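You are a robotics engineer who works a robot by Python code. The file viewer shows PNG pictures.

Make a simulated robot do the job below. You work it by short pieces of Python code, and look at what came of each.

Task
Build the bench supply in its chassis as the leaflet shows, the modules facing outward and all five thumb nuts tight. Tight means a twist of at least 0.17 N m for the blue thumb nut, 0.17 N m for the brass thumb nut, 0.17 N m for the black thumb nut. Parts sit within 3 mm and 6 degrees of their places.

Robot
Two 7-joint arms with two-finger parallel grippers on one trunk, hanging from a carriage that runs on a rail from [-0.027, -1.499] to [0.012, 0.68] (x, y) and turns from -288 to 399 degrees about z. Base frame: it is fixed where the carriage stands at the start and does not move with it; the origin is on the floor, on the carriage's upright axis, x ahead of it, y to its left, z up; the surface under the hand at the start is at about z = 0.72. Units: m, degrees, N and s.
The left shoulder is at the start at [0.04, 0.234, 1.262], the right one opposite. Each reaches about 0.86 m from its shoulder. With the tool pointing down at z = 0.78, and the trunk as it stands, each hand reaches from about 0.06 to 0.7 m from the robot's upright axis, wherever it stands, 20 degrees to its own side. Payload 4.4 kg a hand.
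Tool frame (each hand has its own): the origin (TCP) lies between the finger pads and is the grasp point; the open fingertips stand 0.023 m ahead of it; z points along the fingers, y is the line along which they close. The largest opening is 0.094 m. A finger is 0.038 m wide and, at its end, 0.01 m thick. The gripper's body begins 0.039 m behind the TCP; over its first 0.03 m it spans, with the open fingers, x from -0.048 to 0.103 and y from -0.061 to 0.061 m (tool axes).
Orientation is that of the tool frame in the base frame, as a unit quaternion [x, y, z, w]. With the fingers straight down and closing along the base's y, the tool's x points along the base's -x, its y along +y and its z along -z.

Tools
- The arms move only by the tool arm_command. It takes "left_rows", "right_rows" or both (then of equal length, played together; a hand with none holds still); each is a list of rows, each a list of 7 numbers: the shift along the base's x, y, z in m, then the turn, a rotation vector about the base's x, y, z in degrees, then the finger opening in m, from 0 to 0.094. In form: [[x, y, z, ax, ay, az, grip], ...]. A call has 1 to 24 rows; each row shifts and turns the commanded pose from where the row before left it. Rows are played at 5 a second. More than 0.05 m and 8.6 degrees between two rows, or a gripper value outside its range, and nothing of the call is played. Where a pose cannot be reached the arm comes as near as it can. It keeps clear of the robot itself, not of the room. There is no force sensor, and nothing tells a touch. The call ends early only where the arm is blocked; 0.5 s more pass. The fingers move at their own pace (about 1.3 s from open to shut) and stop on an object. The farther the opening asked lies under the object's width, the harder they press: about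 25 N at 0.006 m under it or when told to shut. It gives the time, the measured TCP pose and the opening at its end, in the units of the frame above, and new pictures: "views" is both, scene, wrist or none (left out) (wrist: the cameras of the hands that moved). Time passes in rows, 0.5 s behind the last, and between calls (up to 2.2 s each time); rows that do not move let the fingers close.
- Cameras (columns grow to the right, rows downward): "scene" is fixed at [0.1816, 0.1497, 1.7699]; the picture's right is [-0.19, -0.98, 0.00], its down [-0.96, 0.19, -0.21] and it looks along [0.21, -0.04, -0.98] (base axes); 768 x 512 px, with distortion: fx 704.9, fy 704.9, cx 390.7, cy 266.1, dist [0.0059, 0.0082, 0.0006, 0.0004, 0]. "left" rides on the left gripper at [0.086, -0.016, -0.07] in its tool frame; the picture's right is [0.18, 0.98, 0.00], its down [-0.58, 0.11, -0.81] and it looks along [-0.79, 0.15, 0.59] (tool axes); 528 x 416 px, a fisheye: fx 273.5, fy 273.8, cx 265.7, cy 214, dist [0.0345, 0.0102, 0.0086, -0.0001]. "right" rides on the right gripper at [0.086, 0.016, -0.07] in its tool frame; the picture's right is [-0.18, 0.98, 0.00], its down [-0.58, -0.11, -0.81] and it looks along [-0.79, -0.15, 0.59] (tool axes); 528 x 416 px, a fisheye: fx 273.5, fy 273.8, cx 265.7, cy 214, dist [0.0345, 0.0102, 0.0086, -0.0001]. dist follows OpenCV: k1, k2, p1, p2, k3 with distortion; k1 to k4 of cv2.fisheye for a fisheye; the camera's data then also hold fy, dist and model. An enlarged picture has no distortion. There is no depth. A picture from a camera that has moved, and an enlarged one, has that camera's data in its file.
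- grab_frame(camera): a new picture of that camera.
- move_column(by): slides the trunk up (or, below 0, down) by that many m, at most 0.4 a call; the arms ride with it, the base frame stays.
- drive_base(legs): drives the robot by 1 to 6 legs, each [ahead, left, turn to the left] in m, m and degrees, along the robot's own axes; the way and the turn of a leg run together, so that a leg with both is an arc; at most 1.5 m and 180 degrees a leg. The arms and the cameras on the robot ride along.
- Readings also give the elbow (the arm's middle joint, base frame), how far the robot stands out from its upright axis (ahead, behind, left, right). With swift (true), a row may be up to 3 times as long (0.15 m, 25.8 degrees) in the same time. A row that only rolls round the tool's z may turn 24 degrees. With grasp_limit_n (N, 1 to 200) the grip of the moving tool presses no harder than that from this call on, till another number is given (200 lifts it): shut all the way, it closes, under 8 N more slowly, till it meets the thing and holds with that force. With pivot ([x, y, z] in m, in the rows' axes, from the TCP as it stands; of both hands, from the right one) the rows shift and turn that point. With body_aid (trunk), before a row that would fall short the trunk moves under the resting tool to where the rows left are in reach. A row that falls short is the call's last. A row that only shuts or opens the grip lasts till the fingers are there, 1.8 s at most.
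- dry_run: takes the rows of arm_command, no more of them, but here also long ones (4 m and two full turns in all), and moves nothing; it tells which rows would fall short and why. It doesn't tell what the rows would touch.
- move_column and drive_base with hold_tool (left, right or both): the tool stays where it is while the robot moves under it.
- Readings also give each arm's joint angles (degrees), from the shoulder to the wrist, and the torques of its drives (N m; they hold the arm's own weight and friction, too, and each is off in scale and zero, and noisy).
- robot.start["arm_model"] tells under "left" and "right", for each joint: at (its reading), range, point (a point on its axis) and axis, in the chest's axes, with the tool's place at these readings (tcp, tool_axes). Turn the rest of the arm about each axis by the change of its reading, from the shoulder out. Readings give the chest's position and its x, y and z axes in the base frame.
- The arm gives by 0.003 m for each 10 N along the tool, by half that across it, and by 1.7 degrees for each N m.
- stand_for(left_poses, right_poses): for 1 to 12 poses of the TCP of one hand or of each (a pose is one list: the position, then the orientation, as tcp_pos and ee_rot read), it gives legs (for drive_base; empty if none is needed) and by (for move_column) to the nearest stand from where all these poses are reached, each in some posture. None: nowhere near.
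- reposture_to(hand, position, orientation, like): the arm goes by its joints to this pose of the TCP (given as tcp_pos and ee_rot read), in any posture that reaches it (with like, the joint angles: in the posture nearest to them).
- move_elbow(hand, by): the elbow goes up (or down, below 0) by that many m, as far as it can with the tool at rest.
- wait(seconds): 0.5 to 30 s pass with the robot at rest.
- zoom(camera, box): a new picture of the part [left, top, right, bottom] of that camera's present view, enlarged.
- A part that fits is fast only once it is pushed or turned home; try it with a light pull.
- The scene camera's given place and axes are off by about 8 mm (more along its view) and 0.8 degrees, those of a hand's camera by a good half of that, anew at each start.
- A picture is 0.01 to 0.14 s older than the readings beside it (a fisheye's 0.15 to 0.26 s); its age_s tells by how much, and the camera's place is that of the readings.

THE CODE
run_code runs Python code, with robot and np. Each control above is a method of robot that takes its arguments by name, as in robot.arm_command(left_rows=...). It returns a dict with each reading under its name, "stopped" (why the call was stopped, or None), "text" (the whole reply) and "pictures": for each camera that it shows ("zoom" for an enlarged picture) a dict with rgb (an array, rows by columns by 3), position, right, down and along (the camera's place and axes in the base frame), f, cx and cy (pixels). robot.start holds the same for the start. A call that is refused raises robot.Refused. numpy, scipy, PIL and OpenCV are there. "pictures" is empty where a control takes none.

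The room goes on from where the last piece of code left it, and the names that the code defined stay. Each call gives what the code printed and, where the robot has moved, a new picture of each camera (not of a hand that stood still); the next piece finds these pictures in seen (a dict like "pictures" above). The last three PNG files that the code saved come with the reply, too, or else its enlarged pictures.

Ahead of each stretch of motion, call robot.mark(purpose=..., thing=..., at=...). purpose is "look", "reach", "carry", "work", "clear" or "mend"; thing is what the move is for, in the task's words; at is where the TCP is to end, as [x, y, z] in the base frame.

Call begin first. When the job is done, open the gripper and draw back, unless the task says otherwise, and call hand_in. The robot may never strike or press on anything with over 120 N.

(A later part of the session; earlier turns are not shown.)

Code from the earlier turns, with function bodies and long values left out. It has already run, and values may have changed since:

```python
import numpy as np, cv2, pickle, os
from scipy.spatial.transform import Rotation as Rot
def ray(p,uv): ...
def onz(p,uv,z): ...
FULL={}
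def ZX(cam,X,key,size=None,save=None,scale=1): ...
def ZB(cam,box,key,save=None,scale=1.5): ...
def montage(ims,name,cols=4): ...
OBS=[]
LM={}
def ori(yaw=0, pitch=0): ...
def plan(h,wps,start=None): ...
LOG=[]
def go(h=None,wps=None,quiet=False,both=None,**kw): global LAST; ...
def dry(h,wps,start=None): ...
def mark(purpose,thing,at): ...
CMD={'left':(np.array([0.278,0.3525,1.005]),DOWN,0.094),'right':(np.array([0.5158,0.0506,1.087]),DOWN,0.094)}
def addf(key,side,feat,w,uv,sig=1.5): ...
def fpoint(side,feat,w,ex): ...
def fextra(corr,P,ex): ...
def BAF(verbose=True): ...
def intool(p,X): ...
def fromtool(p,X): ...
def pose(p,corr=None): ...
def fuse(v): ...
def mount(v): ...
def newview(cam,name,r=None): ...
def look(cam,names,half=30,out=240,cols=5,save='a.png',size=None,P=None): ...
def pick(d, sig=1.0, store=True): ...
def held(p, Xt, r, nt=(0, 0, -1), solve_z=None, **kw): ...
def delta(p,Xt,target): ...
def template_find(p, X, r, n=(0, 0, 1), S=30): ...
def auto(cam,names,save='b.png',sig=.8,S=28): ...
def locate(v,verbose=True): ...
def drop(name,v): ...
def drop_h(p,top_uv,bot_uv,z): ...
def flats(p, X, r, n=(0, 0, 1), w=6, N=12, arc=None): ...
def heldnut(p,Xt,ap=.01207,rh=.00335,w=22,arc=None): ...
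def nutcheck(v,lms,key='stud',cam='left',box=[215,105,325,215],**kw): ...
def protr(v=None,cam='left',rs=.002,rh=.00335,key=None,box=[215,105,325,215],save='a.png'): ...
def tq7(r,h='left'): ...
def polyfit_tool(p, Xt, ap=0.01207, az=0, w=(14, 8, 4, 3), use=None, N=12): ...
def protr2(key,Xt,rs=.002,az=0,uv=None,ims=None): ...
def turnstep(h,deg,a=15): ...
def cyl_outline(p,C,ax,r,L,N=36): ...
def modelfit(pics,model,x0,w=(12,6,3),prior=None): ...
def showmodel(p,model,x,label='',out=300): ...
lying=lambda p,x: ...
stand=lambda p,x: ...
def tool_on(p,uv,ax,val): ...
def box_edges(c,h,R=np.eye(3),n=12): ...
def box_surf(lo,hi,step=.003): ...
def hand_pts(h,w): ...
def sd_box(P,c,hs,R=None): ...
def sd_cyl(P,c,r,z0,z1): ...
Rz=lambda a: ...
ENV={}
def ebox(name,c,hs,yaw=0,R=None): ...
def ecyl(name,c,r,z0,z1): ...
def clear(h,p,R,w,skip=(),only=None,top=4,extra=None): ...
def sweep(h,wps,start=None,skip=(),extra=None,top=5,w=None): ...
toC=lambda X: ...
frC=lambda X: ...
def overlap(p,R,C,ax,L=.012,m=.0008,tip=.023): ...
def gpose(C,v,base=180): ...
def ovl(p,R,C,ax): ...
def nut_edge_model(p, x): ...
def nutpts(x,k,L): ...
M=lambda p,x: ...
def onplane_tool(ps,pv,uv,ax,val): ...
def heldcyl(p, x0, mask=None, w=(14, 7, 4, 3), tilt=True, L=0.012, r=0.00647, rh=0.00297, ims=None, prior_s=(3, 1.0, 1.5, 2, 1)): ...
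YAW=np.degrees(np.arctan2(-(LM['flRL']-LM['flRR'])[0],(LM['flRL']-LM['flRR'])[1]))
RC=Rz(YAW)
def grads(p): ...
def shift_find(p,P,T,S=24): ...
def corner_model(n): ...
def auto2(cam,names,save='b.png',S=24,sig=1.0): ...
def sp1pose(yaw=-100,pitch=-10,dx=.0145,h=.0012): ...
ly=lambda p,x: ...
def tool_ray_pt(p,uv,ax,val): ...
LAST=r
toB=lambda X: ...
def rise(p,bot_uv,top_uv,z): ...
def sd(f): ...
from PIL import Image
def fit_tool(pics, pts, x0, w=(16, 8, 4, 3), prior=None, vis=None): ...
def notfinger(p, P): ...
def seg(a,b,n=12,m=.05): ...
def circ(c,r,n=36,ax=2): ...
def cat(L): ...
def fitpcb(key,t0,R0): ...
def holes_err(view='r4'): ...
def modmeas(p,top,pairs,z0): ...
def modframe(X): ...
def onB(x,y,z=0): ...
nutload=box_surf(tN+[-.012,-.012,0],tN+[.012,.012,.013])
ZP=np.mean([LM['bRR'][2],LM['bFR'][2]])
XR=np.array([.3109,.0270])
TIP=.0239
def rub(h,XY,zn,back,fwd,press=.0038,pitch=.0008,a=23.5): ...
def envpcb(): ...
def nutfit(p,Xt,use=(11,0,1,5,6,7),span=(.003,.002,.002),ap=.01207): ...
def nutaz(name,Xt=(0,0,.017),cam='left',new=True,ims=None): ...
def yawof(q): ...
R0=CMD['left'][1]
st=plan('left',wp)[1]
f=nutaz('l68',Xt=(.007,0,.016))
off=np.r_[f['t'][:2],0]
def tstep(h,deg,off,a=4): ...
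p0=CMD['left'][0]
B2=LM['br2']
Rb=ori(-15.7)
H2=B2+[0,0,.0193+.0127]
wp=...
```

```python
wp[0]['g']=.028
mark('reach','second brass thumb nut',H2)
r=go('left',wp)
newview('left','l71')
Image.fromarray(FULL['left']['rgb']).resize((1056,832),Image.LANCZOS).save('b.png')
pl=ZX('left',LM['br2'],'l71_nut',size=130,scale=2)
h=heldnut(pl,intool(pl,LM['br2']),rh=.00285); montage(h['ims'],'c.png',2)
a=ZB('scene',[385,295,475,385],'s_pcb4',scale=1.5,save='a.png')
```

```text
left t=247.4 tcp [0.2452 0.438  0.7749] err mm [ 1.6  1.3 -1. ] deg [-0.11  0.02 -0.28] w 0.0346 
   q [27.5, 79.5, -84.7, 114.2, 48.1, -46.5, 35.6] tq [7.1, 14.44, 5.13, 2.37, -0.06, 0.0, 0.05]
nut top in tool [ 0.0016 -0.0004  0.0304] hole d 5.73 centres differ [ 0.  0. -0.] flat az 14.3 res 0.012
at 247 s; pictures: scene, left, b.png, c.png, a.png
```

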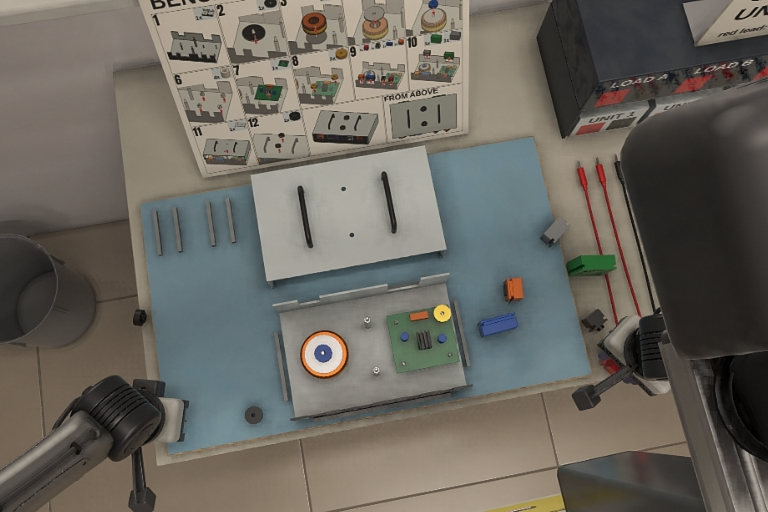

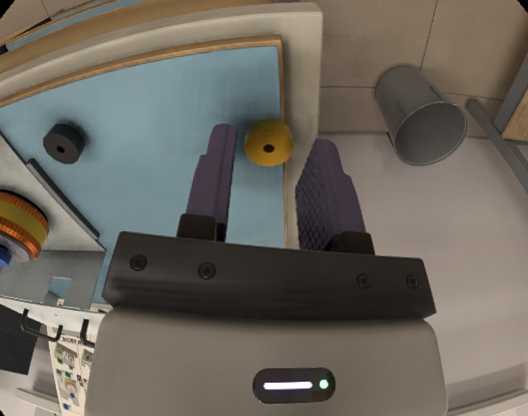

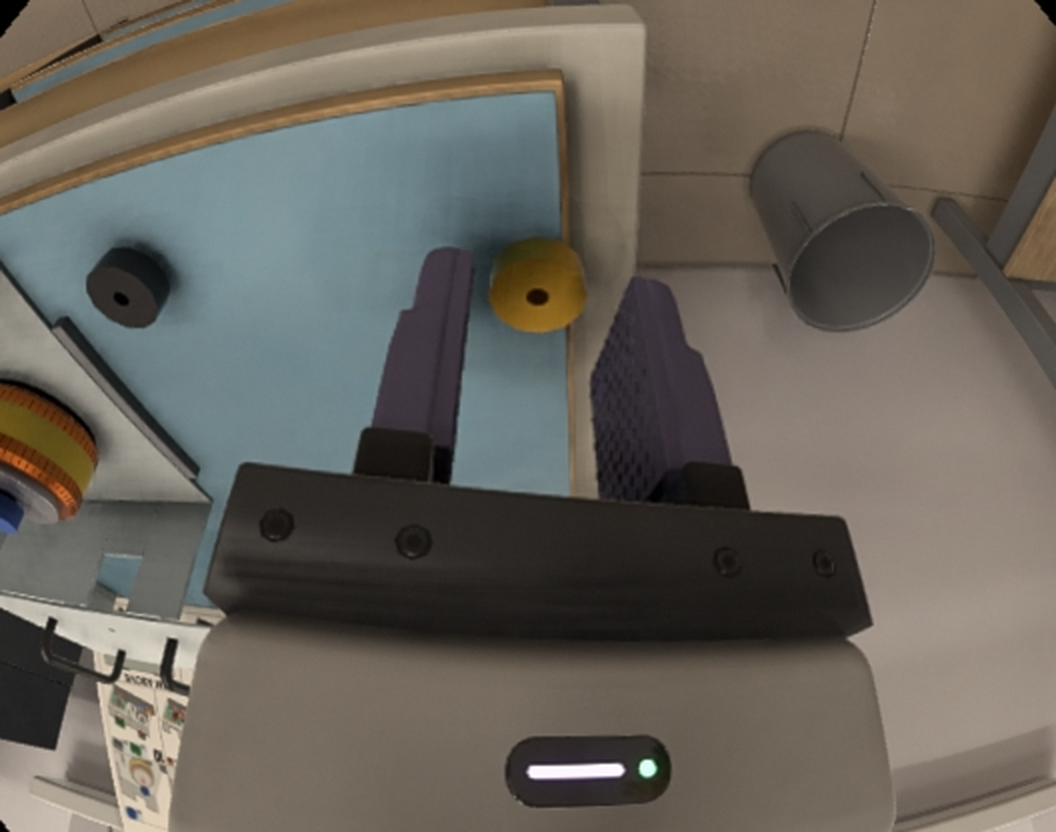

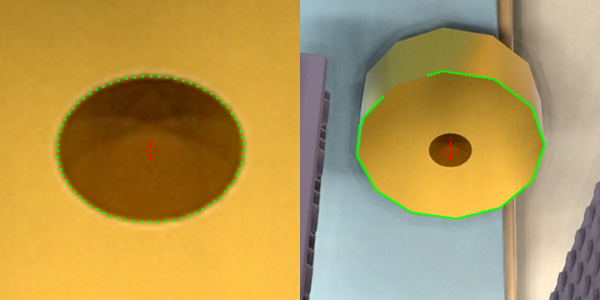

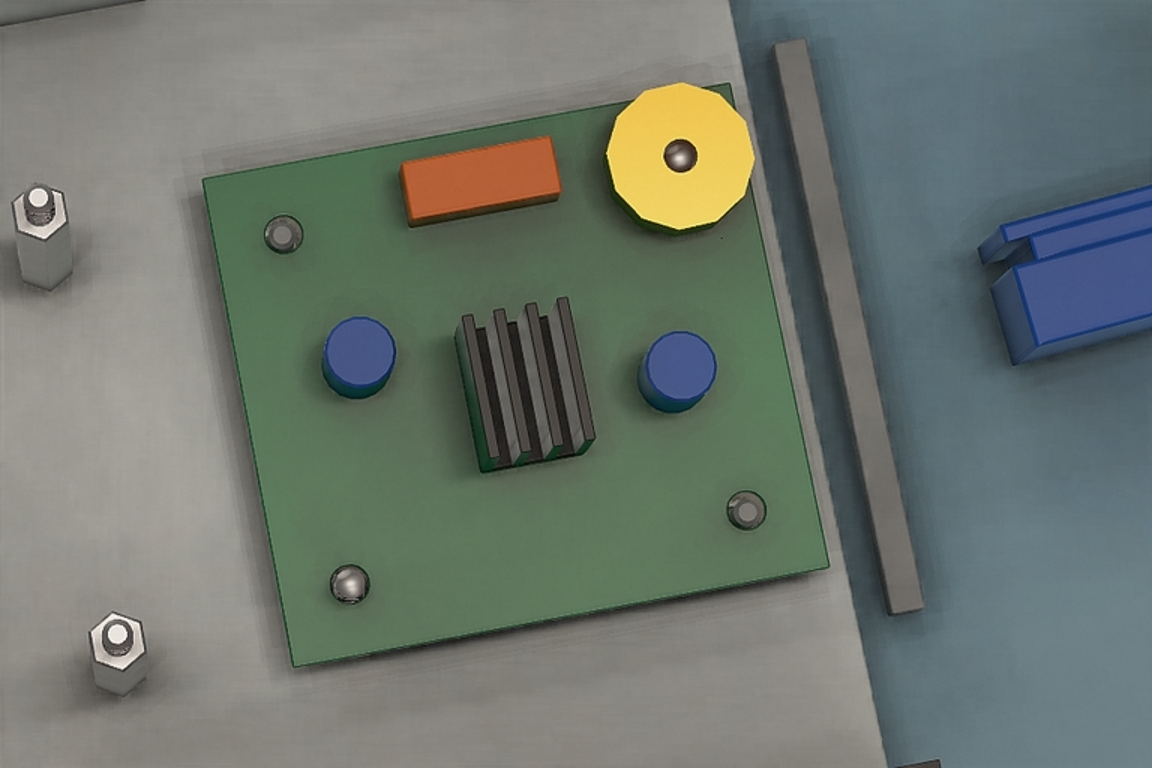

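```python
pL,RL_,_=CMD['left']; tL=pL+RL_.apply([.0014,-.0004,.0108])
ENV.pop('br2',None)
SFL=LM['s_fl']+[.00035,0,0]; tN=np.array([-.0005,0.0001,.0193])
RN=ori(YAW+90); HN=np.r_[SFL[:2],SFL[2]+.007+.013]-RN.apply(tN)
w1=[dict(p=tL,n=2),dict(n=1),dict(g=.016,n=1)]
w2=[dict(d=[0,0,.035],n=1),dict(p=[tL[0],tL[1]-.02,.838],R=ori(-8),n=1),dict(p=[.247,.33,.866],R=ori(18)),dict(p=[HN[0],HN[1]+.03,.866],R=ori(80)),dict(p=[HN[0],HN[1],.846],R=RN),dict(p=HN,v=.025),dict(n=2)]
sweep('left',w1+w2,extra=nutload,w=.023,skip=('mat','wood','table'),top=8)
dry('left',w1+w2+[dict(d=[0,0,-.012]),dict(spin=-345,a=24)])
print(clear('left',np.r_[SFL[:2],ZP+.016+.0193-.001],RN,.032,top=6))
```

```text
[(6.0, 'finger', 'sink', 21), (8.5, 'load', 's_fl', 21), (12.7, 'finger', 'cap1', 21), (13.9, 'load', 'sink', 21), (15.9, 'load', 'post2', 18), (16.6, 'finger', 'post2b', 20), (18.3, 'load', 'cap1', 21), (18.7, 'load', 'pcb', 21)] rows 24
every row is in reach
[(4.3, 'finger', 'cap1'), (6.3, 'finger', 'sink'), (10.3, 'finger', 'pcb'), (13.4, 'finger', 's_fl'), (14.3, 'body', 'post2'), (16.9, 'finger', 'front')]
at 247 s; pictures: scene
```

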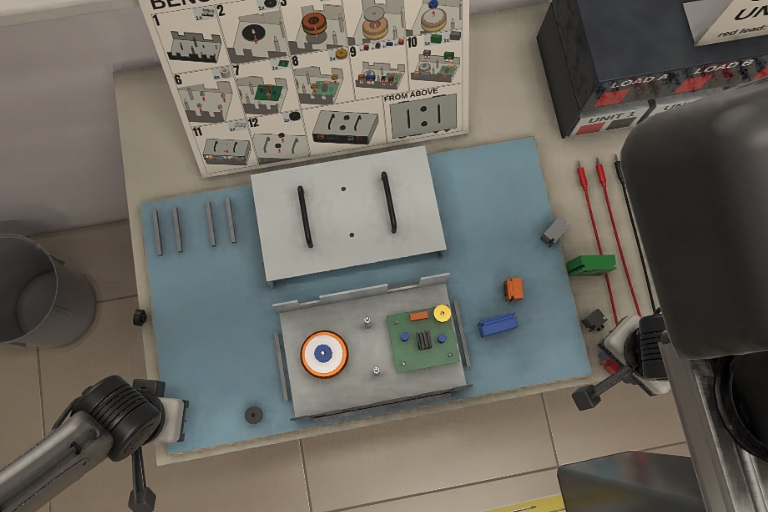

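```python
mark('reach','second brass thumb nut',tL)
r=go('left',w1); assert .020<r['left_width']<.0255
mark('carry','second brass thumb nut',HN)
r=go('left',w2)
newview('left','l72')
Image.fromarray(FULL['left']['rgb']).resize((1056,832),Image.LANCZOS).save('c.png')
pl=ZX('left',fromtool(FULL['left'],[0,0,.026]),'l72_nut',size=130,save='b.png',scale=2)
h=heldnut(pl,tN,rh=.00285)
res=look('left',['bFL','bRL','s_rl','s_fr','flRL','flFL','bkRi','buRi','gyRi','stud'],half=36,out=300,cols=5)
```

```text
left t=248.8 tcp [0.2444 0.4364 0.7632] err mm [ 2.2 -0.3 -1.9] deg [-0.11  0.02 -0.28] w 0.0241 
   q [26.7, 78.2, -85.0, 112.6, 47.1, -45.7, 36.0] tq [7.49, 14.79, 4.86, 2.12, 0.14, 0.13, -0.02]
left t=253.2 tcp [0.2524 0.0953 0.7966] err mm [-0.4 -0.1 -2.1] deg [-0.08 -0.24 -0.36] w 0.0241 
   q [19.7, 32.2, -72.4, 122.2, 28.1, -95.9, 164.9] tq [10.35, 2.53, 4.23, 5.48, -0.05, 0.09, 0.1]
nut top in tool [-0.0002  0.0001  0.0193] hole d 5.77 centres differ [-0.01 -0.01 -0.  ] flat az -1.1 res 0.026
at 253 s; pictures: scene, left, c.png, b.png, a.png
```

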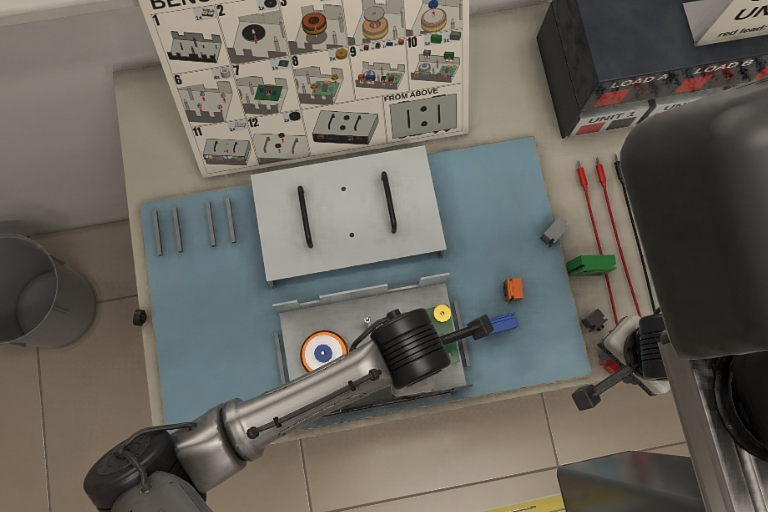

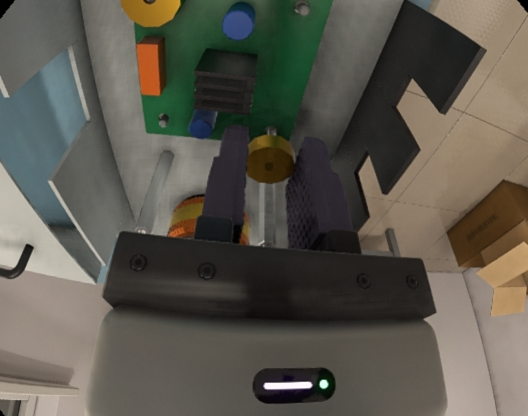

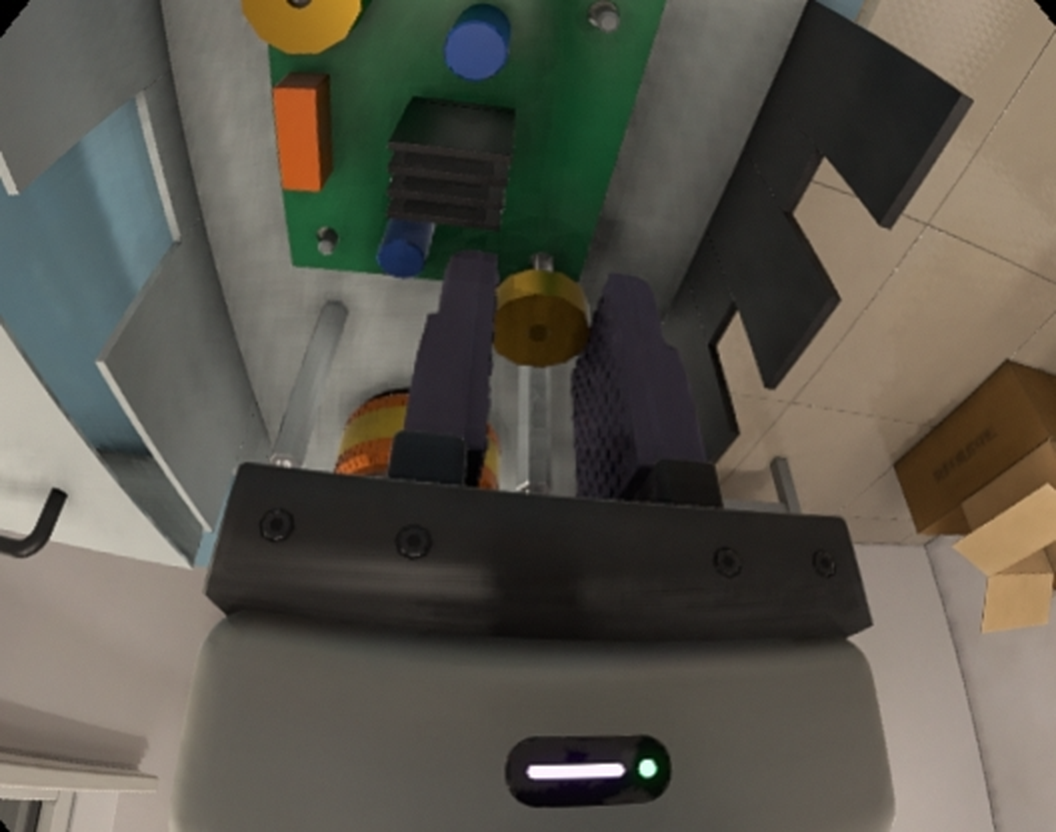

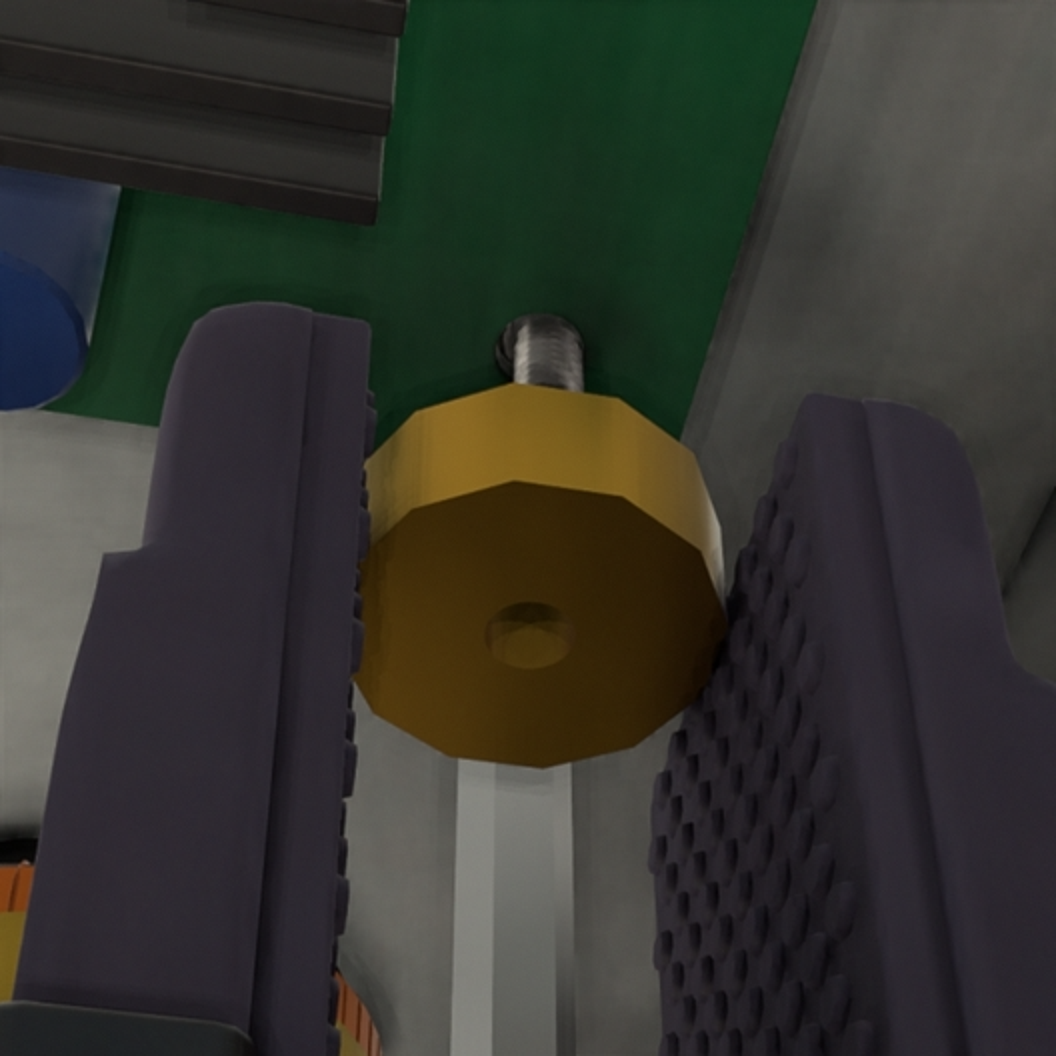

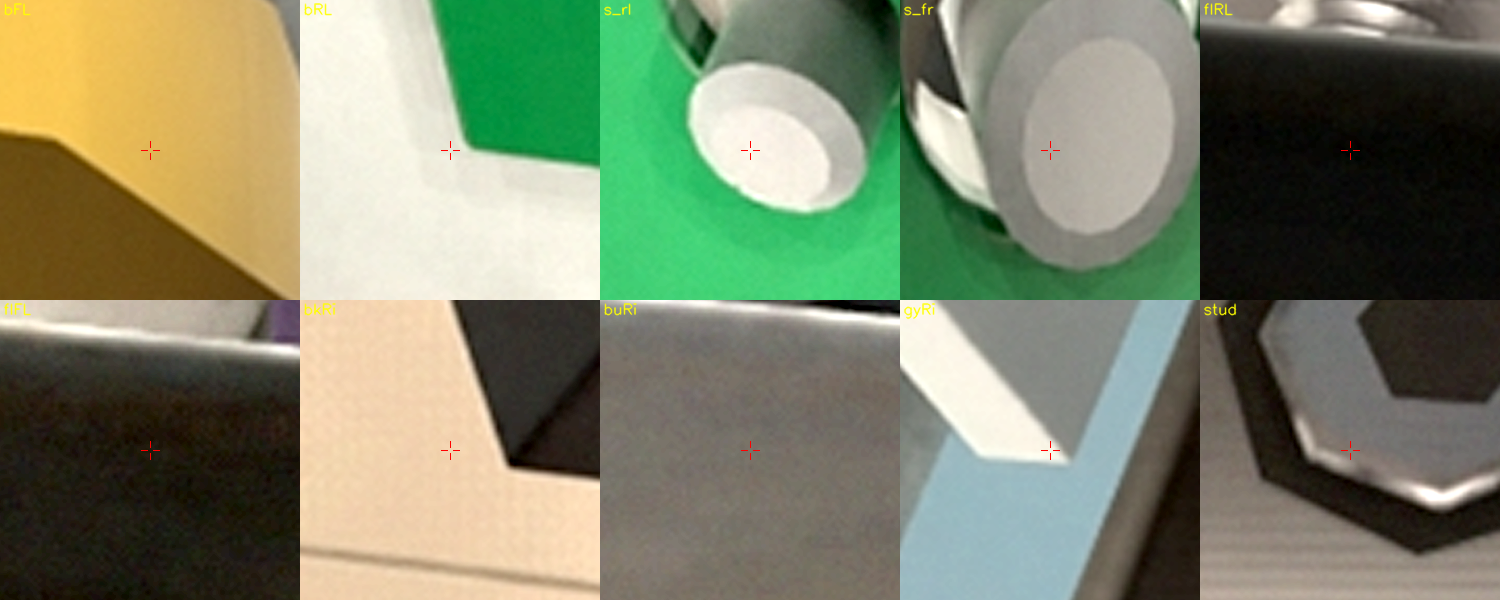

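```python
pick({'bRL':(467,148),'s_rl':(775,154),'s_fr':(1098,136),'bkRi':(507,466),'gyRi':(1072,464)})
locate('l72')
res=look('left',['wFRi','wFRo','rdRi','rdRo','rdLi','rdLo','gnLi','gnLo','gnRi','flFR'],half=36,out=300,cols=5)
```

```text
locate l72 [ 0.7195  0.4078 -0.5771] [-0.005  -0.0437 -0.0051] res [1.1 0.1 0.4 0.6 0.9]
at 253 s; pictures: a.png
```

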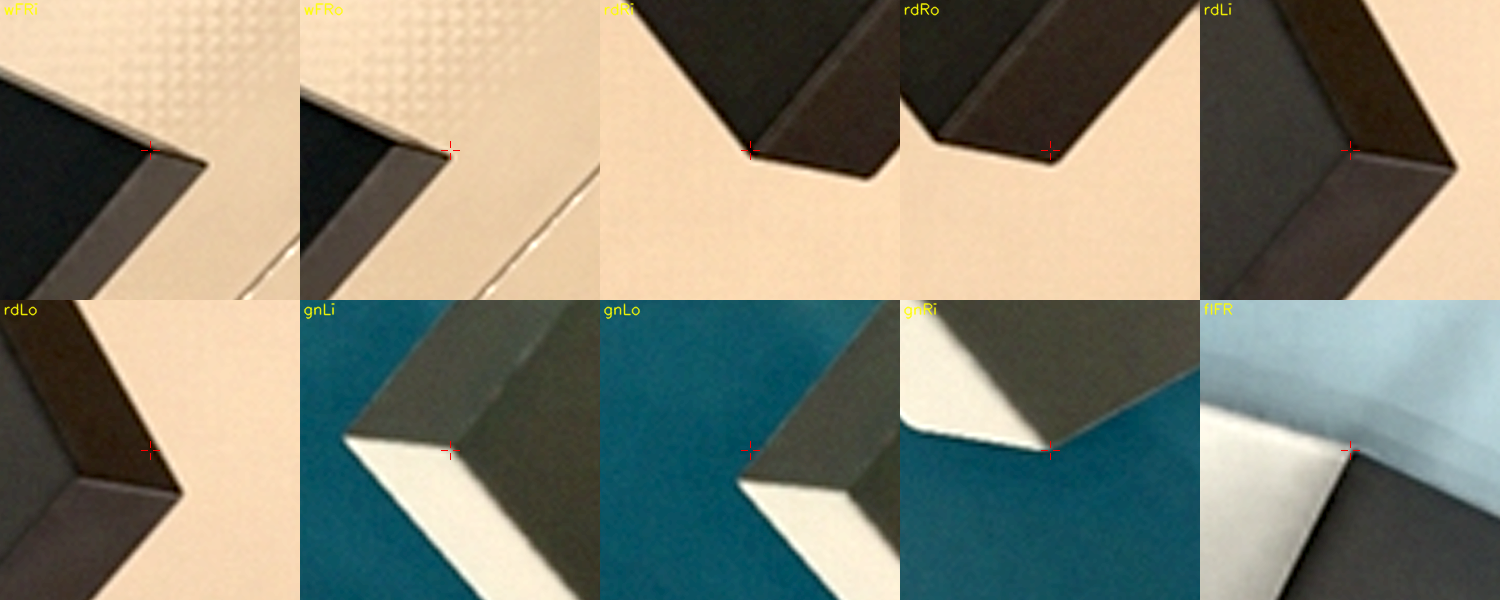

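```python
pick({'wFRi':(152,151),'wFRo':(453,158),'rdRi':(752,157),'rdRo':(1055,167),'rdLi':(1350,153),'rdLo':(184,493),'gnLi':(453,448),'gnLo':(737,480),'gnRi':(1050,452),'flFR':(1354,452)})
locate('l72'); BAF(False)
Xn=fromtool(pl,h['t']); print('nut top - stud',(Xn-LM['s_fl'])*1000,' stud base',(onz(pl,[(515,352),(584,352)],ZP).mean(0)-LM['s_fl'])*1000)
P=FULL['left']
def onwall(p,uv,x):
    o,d=ray(p,uv); oc=toC(o); dc=d@RC; return (oc+dc*((x-oc[0])/dc[:,0])[:,None])*1000
print('red/black bottoms',onwall(P,np.array([(818,157),(788,214),(733,302),(709,344)])/2,-.0768).round(1))
print('green bottom',onwall(P,np.array([(144,92),(180,240)])/2,.0772).round(1))
for k in ['rdRi','rdRo','rdLi','rdLo','bkRi','bkRo','bkLo','buRi','buRo','buLi','buLo','orRi','orRo','gnRi','gnLi','gnLo','gyRi','gyLi','wFRi','wFRo','wRRi','wRLi','flFR','flRR','post1','post2']: print(k,(toC(LM[k])*1000).round(1),len([o for o in OBS if o[0]==k]),end='; ')
```

```text
locate l72 [ 0.7847  0.3395 -0.814 ] [-0.0484 -0.0341 -0.0266] res [1.4 0.4 0.7 0.7 0.8 0.4 0.5 0.5 1.1 0.9 7.1 1.  4.2 0.4 0.3]
nut top - stud [ 1.4806 -0.3212 17.3129]  stud base [ -0.043   -0.3053 -11.8987]
red/black bottoms [[-76.8 -97.1  35.4]
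 [-76.8 -82.1  35.7]
 [-76.8 -52.8  33.5]
 [-76.8 -37.1  33.6]]
green bottom [[ 77.2 -82.4  14.7]
 [ 77.2 -37.1  15.7]]
rdRi [-76.9 -98.4  63.2] 8; rdRo [-79.7 -98.3  63.2] 3; rdLi [-76.8 -81.2  63.2] 3; rdLo [-79.5 -81.4  63.4] 2; bkRi [-76.8 -53.5  63.2] 4; bkRo [-79.1 -53.4  61.7] 1; bkLo [-79.2 -36.3  61.7] 1; buRi [-76.3  12.2  61.7] 1; buRo [-79.1  12.4  61.7] 1; buLi [-76.3  57.2  61.7] 1; buLo [-79.1  57.4  61.7] 1; orRi [-76.3  78.1  61.7] 1; orRo [-79.2  78.3  61.7] 1; gnRi [ 76.9 -83.3  63.2] 4; gnLi [ 76.9 -36.3  63.3] 8; gnLo [ 79.9 -36.4  62.1] 1; gyRi [76.9 59.2 63.3] 6; gyLi [76.9 90.3 63.2] 5; wFRi [ -76.8 -124.6   63.2] 9; wFRo [ -79.7 -124.6   63.1] 3; wRRi [  77.  -124.6   63.3] 5; wRLi [ 76.9 124.6  63.2] 3; flFR [ -76.9 -124.6    0.5] 10; flRR [  77.  -124.5    0.4] 11; post1 [34.7 -0.  79.4] 7; post2 [-34.9  -0.2  79.1] 10;
at 253 s; pictures: none, as the robot has not moved
```

```python
mark('carry','second brass thumb nut',CMD['left'][0]+[-.0013,.0003,-.0128])
r=go('left',[dict(d=[-.0013,.0003,-.0025],n=1),dict(d=[0,0,-.0103],n=3),dict(n=1)])
newview('left','l73')
pl=ZX('left',fromtool(FULL['left'],[0,0,.026]),'l73_nut',size=130,save='b.png',scale=1.5)
h=heldnut(pl,tN,rh=.00285)
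auto2('left',['s_rl','s_fr','wFRi','rdRi','rdLi','bkRi','gnLi','gnRi','flFR'],save='a.png')
Xn=fromtool(pl,h['t']); print('nut top - stud',(Xn-LM['s_fl'])*1000,(Xn[2]-ZP)*1000)
```

```text
left t=254.5 tcp [0.2506 0.0958 0.7842] err mm [-0.9  0.1 -1.7] deg [-0.08 -0.24 -0.36] w 0.0241 
   q [15.9, 31.4, -69.3, 120.6, 25.5, -95.5, 161.7] tq [9.52, 2.6, 3.84, 5.45, 0.18, -0.04, 0.01]
nut top in tool [ 0.0046 -0.0007  0.0136] hole d 5.47 centres differ [0.13 0.71 0.  ] flat az 3.8 res 0.241
dropped s_fr 15.7
dropped rdLi 12.8
dropped gnRi 7.3
locate l73 [ 0.2691 -0.0179 -0.2121] [ 0.0022 -0.0544  0.0226] res [0.7 0.3 0.5 0.2 0.4 0.9]
nut top - stud [-0.1272 -5.0247 11.0696] 22.968281169513883
at 255 s; pictures: scene, left, b.png, a.png
```

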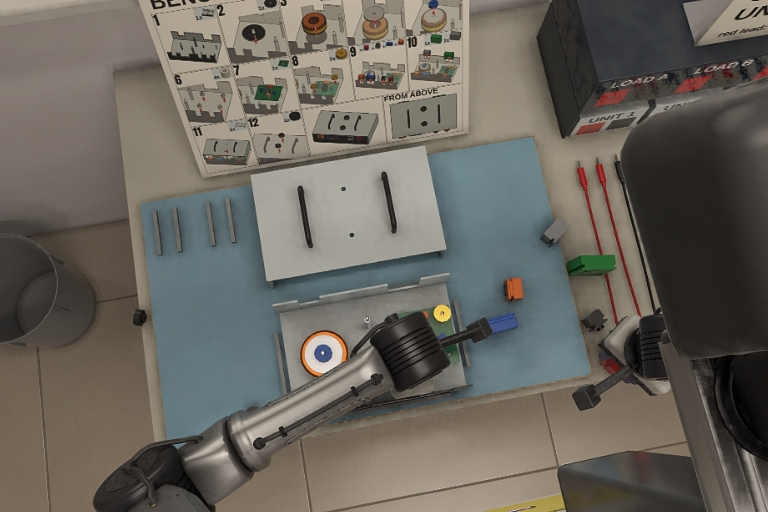

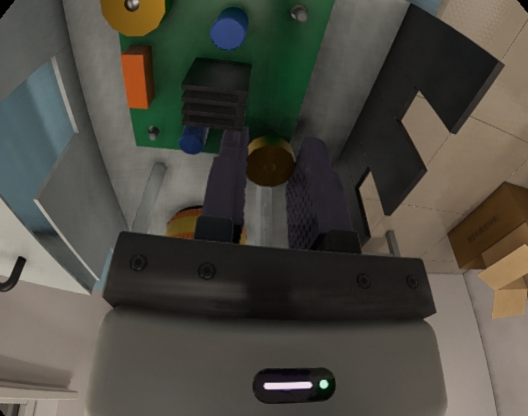

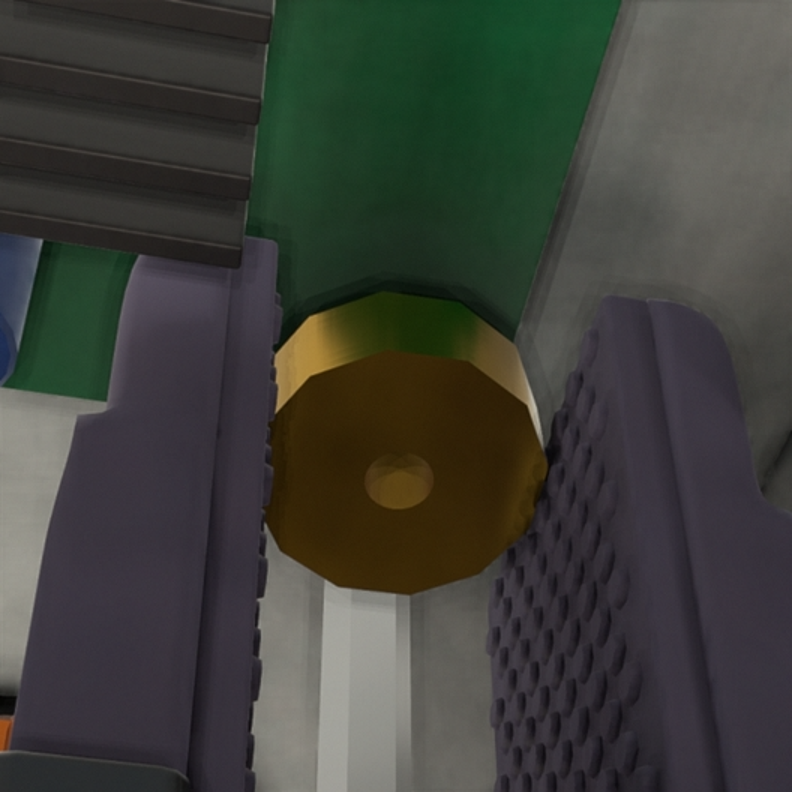

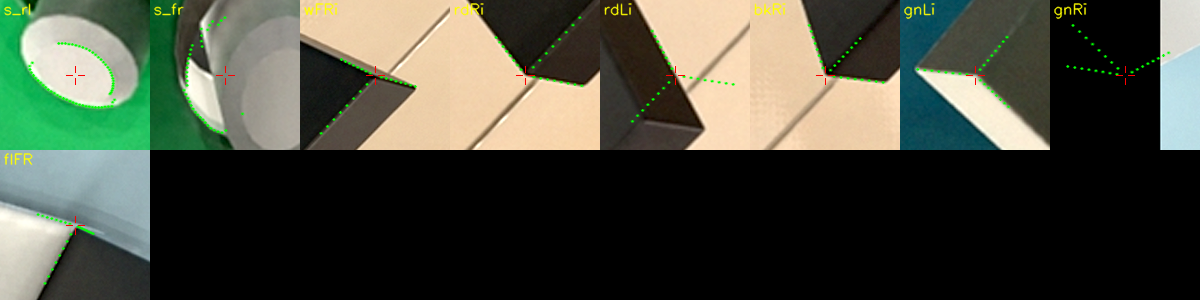

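```python
def nutmodel(az=0,ap=.01207,rh=.00286,top=range(12),low=(11,0,1),H=.009):
    L=[]; hw=ap*np.tan(np.pi/12)
    for ks,z in ((top,0),(low,H)):
        for k in ks:
            a=np.radians(az+30*k); n=np.array([np.cos(a),np.sin(a),0]); t=np.array([-n[1],n[0],0]); c=ap*n+[0,0,z]
            L.append(seg(c-hw*t,c+hw*t,8,.1))
    if rh: L.append(circ((0,0,0),rh,24))
    return cat(L)
best=None
for tilt in (-5,-10,-15,-20):
  for dx in (-.001,0,.001,.002):
    t,R,res,ims=fit_tool([pl],nutmodel(0,top=(10,11,0,1,2,4,5,6,7)),(np.array([dx,0,.019]),Rot.from_euler('y',tilt,degrees=True).as_matrix()),w=(12,6,4,3))
    if best is None or res<best[2]: best=(t,R,res,ims)
t,R,res,ims=best; print(t*1000,np.degrees(Rot.from_matrix(R).as_rotvec()),res); Image.fromarray(ims[0]).save('a.png')
for s in (0,.005,.009,.013): print(s,(fromtool(pl,t+R@[0,0,s])-LM['s_fl'])*1000)
```

```text
[ 0.626   0.1375 18.0683] [ 0.6398 -8.606  -0.4636] 0.11225449855564901
0 [-0.8634 -1.0412  6.5569]
0.005 [-0.7586 -0.3001  1.6132]
0.009 [-0.6747  0.2927 -2.3417]
0.013 [-0.5909  0.8855 -6.2967]
at 255 s; pictures: a.png
```

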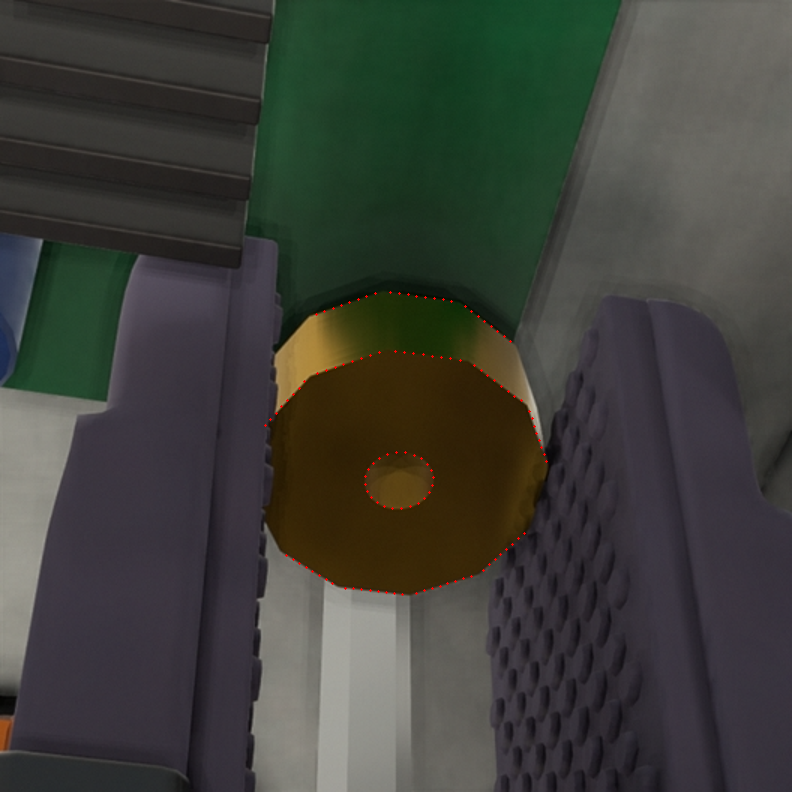

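```python
r=go('left',[dict(g=.031,n=1),dict(n=1)])
newview('left','l74')
pl=ZX('left',fromtool(FULL['left'],[0,0,.026]),'l74_nut',size=130,scale=1.5)
auto2('left',['s_rl','wFRi','rdRi','bkRi','gnLi','flFR'],save=None)
def nut6(pl,t0,tilts=(0,-5,-10),azs=(0,),top=(10,11,0,1,2,4,5,6,7)):
    best=None
    for tilt in tilts:
      for az in azs:
        for dx in (-.0015,0,.0015):
            o=fit_tool([pl],nutmodel(0,top=top),(np.array(t0)+[dx,0,0],Rot.from_euler('zy',[az,tilt],degrees=True).as_matrix()),w=(12,6,4,3))
            if best is None or o[2]<best[2]: best=o
    t,R,res,ims=best; print('nut',t*1000,np.degrees(Rot.from_matrix(R).as_rotvec()),res); Image.fromarray(ims[0]).save('a.png'); return t,R
t,R=nut6(pl,[0,.0008,.02])
for s in (0,.013): print(s,(fromtool(pl,t+R@[0,0,s])-LM['s_fl'])*1000)
```

```text
left t=255.5 tcp [0.2506 0.0958 0.7841] err mm [-0.9  0.1 -1.8] deg [-0.08 -0.24 -0.36] w 0.0311 
   q [15.9, 31.3, -69.3, 120.5, 25.5, -95.5, 161.6] tq [9.48, 2.76, 3.84, 5.71, -0.01, 0.12, 0.06]
locate l74 [ 0.2723 -0.0458 -0.3801] [ 0.0035 -0.0493  0.03  ] res [0.7 0.3 0.5 0.2 0.3 1. ]
nut [-0.8741 -0.5827 20.2334] [-0.3511  0.1517 10.4002] 0.06793314382099747
0 [-0.1175  0.4289  4.1008]
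0.013 [-0.1212  0.3919 -8.8991]
at 256 s; pictures: scene, left, a.png
```

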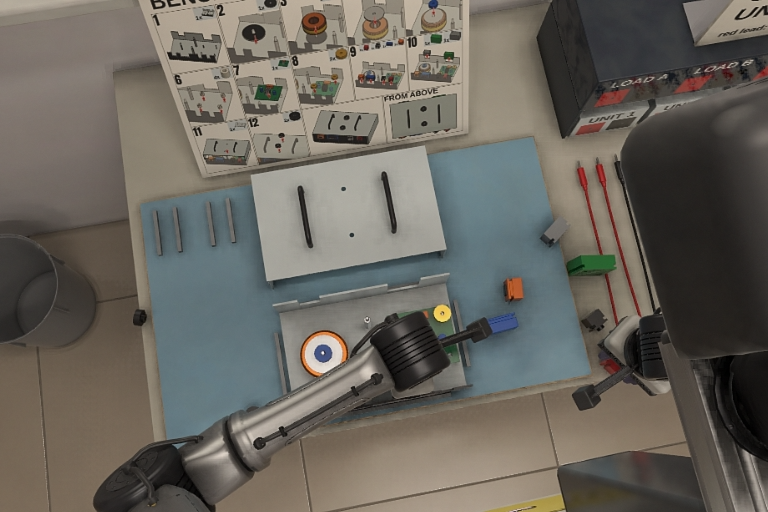

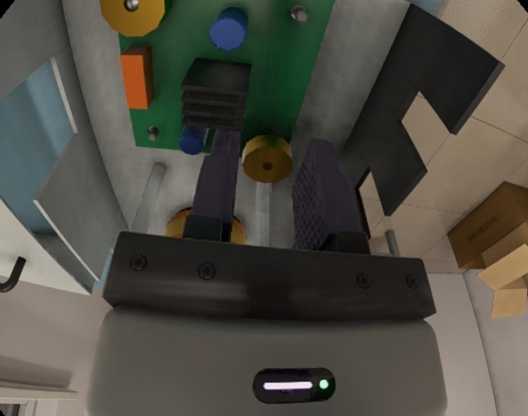

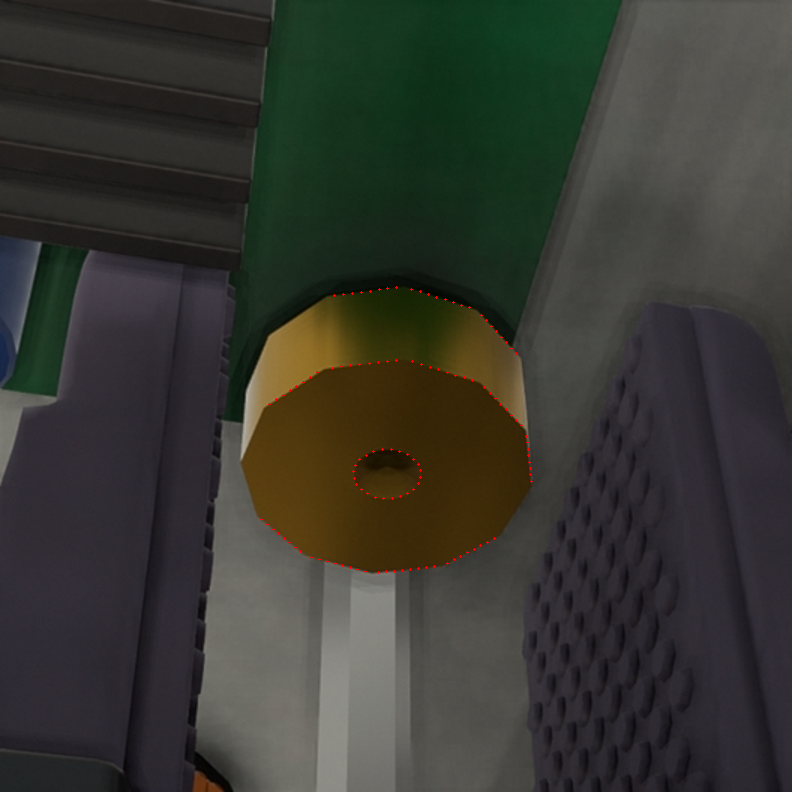

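```python
Xn=fromtool(pl,t); XF=Xn[:2]+[.0002,-.0002]; zn=Xn[2]; print(Xn,CMD['left'][0],fromtool(pl,[0,0,0]))
zg=ZP+.0075+TIP
for o in (.003,.005):
    print(o,[(y,)+clear('left',np.r_[Xn[:2],zg]+ori(y).apply([o,0,0]),ori(y),.0235,only=('conn','sink','cap1','cap2','post2','post2b','front'),top=1)[0][::2] for y in range(80,-200,-15)])
wp=[dict(p=np.r_[XF,zn+TIP+.0045],n=1),dict(g=.011,n=1),dict(p=np.r_[XF,zn+TIP-.0038],n=2),dict(spin=-345,d=[0,0,-.00075],a=23.5)]
sweep('left',[dict(spin=-360,a=10)],start=(np.r_[XF,ZP+.013+TIP],RN,.011),skip=('s_fl',),top=5); dry('left',wp)
```

```text
[0.2521 0.0962 0.7636] [0.2515 0.0957 0.7859] [0.2514 0.0954 0.7839]
0.003 [(80, 0.5, 'sink'), (65, 2.8, 'sink'), (50, 4.7, 'sink'), (35, 3.9, 'post2b'), (20, 5.5, 'sink'), (5, 4.3, 'sink'), (-10, 3.4, 'sink'), (-25, 2.8, 'post2b'), (-40, 0.3, 'post2'), (-55, 6.0, 'post2'), (-70, 4.9, 'cap1'), (-85, 8.0, 'cap1'), (-100, 6.4, 'sink'), (-115, 3.0, 'sink'), (-130, 0.2, 'post2'), (-145, 1.4, 'cap1'), (-160, 3.3, 'cap1'), (-175, 4.3, 'sink'), (-190, 0.7, 'sink')]
0.005 [(80, -1.5, 'sink'), (65, 2.8, 'sink'), (50, 4.7, 'sink'), (35, 4.8, 'post2b'), (20, 5.5, 'sink'), (5, 4.3, 'sink'), (-10, 5.4, 'sink'), (-25, 2.8, 'post2b'), (-40, -1.0, 'post2'), (-55, 4.1, 'post2'), (-70, 6.0, 'cap1'), (-85, 8.0, 'cap1'), (-100, 8.0, 'post2'), (-115, 3.6, 'post2'), (-130, -1.0, 'post2b'), (-145, 1.0, 'cap1'), (-160, 1.3, 'cap1'), (-175, 4.3, 'sink'), (-190, 0.4, 'sink')]
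[(5.1, 'finger', 'sink', 10), (6.9, 'finger', 'post2', 3), (7.1, 'finger', 'cap1', 6), (7.2, 'finger', 'post2b', 3), (12.5, 'body', 'post2', 3)] rows 36
every row is in reach
at 256 s; pictures: scene
```

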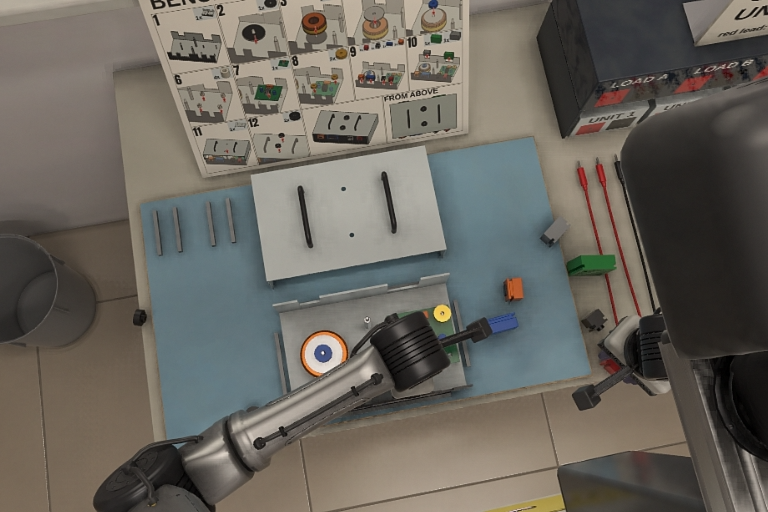

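```python
wp=[dict(p=np.r_[XF,zn+TIP+.0045],n=1),dict(g=.011,n=1),dict(p=np.r_[XF,zn+TIP-.0038],n=2),dict(spin=-350,d=[0,0,-.00075],a=23.5)]
dry('left',wp+[dict(d=[0,0,.008]),dict(spin=368,a=24),dict(d=[0,0,-.008]),dict(spin=-300,a=24)][:2])
mark('work','second brass thumb nut',np.r_[XF,zn+.02])
r=go('left',wp); zn-=.00078
print(r["left joints allow a turn about the tool's z of"])
dry('left',[dict(d=[0,0,.008]),dict(spin=368,a=24)])
newview('left','l75'); pl=ZX('left',fromtool(FULL['left'],[0,0,.026]),'l75_nut',size=100,save='b.png',scale=1.5)
```

```text
every row is in reach
left t=260.2 tcp [0.2522 0.0965 0.7864] err mm [-0.1  0.5  3.4] deg [-0.09  0.07 -0.14] w 0.0108 
   q [68.2, 23.1, -130.3, 120.9, 43.0, -64.1, -144.5] tq [14.18, 1.48, 2.53, 0.22, -0.24, 0.16, -0.03]
[40.0, -360.0]
every row is in reach
at 260 s; pictures: scene, left, b.png
```

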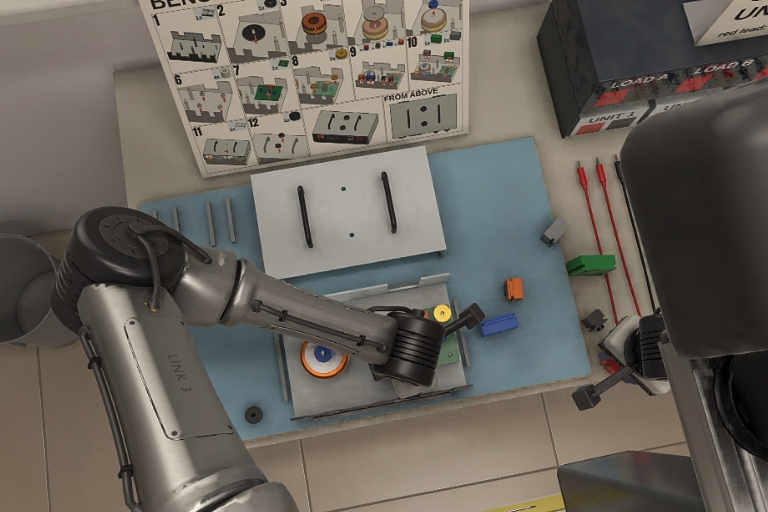

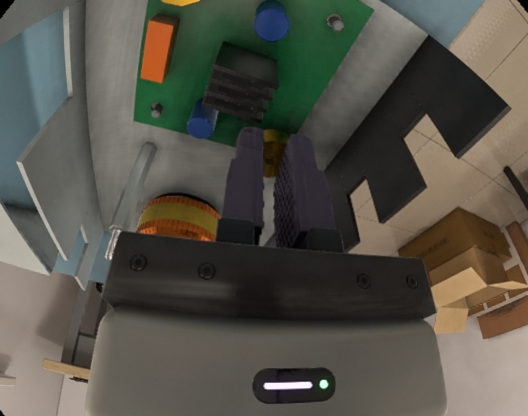

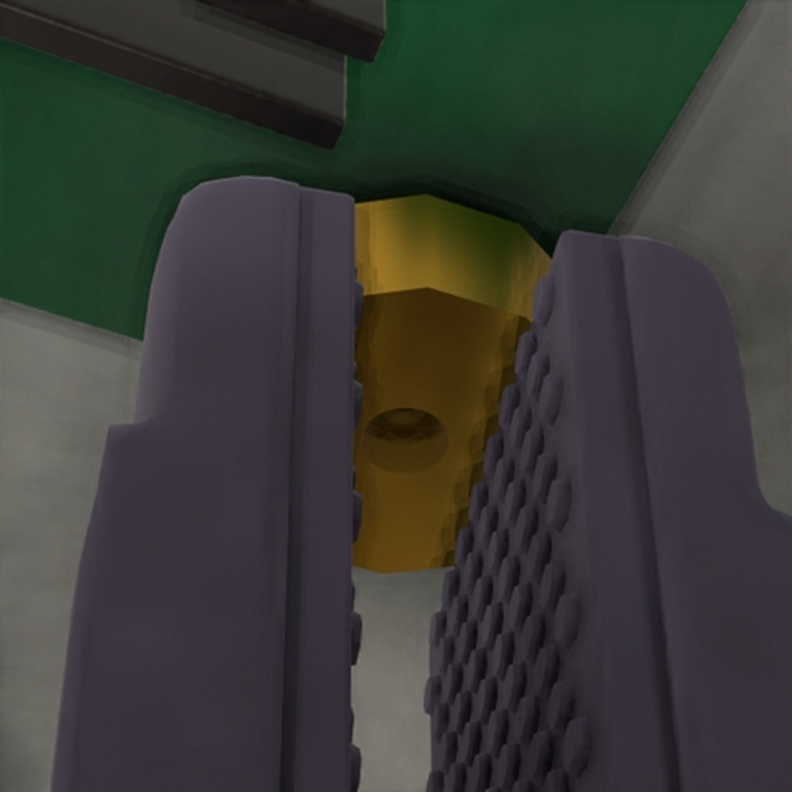

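```python
Q=tool_on(pl,[(427,288),(385,572)],2,TIP); print(Q*1000,'corner az',np.degrees(np.arctan2(*(Q[0]-Q[1])[[1,0]])))
for k in range(3):
    r=go('left',rub('left',XF,zn,368,368)); zn-=.00082
newview('left','l76'); pl=ZX('left',fromtool(FULL['left'],[0,0,.026]),'l76_nut',size=100,save='b.png',scale=1.5)
auto2('left',['s_rl','wFRi','rdRi','bkRi','gnLi','flFR'],save=None)
print('tcp above pcb',(fromtool(pl,[0,0,0])[2]-ZP)*1000)
```

```text
[[ 12.1668  -0.5061  23.9   ]
 [-12.4724   1.7234  23.9   ]] corner az -5.170391192282597
left t=268.1 tcp [0.2511 0.0955 0.7864] err mm [-1.2 -0.5  4.3] deg [-0.24 -0.1   0.18] w 0.0111 
   q [68.4, 22.5, -130.8, 120.7, 42.9, -63.7, -143.6] tq [13.73, 0.64, 3.2, 0.17, -0.33, 0.45, 0.01]
left t=276.2 tcp [0.2516 0.0955 0.7854] err mm [-0.7 -0.5  4.1] deg [ 0.16  0.01 -0.14] w 0.0104 
   q [69.2, 21.6, -131.9, 120.5, 43.1, -63.1, -142.7] tq [14.88, 1.88, 3.42, -1.53, -0.63, 0.07, -0.01]
left t=284.1 tcp [0.2526 0.0962 0.7843] err mm [0.3 0.2 3.8] deg [-0.09  0.07  0.59] w 0.0108 
   q [67.6, 22.9, -129.9, 120.4, 42.9, -64.3, -143.9] tq [13.24, 0.13, 3.52, -1.08, -0.83, 0.85, -0.23]
dropped gnLi 12.7
dropped s_rl 4.5
dropped bkRi 4.6
locate l76 [ 1.2738 -0.7708 -0.888 ] [ 0.0202 -0.0159 -0.1025] res [1.4 1.5 2. ]
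tcp above pcb 36.15446666018096
at 284 s; pictures: scene, b.png
```

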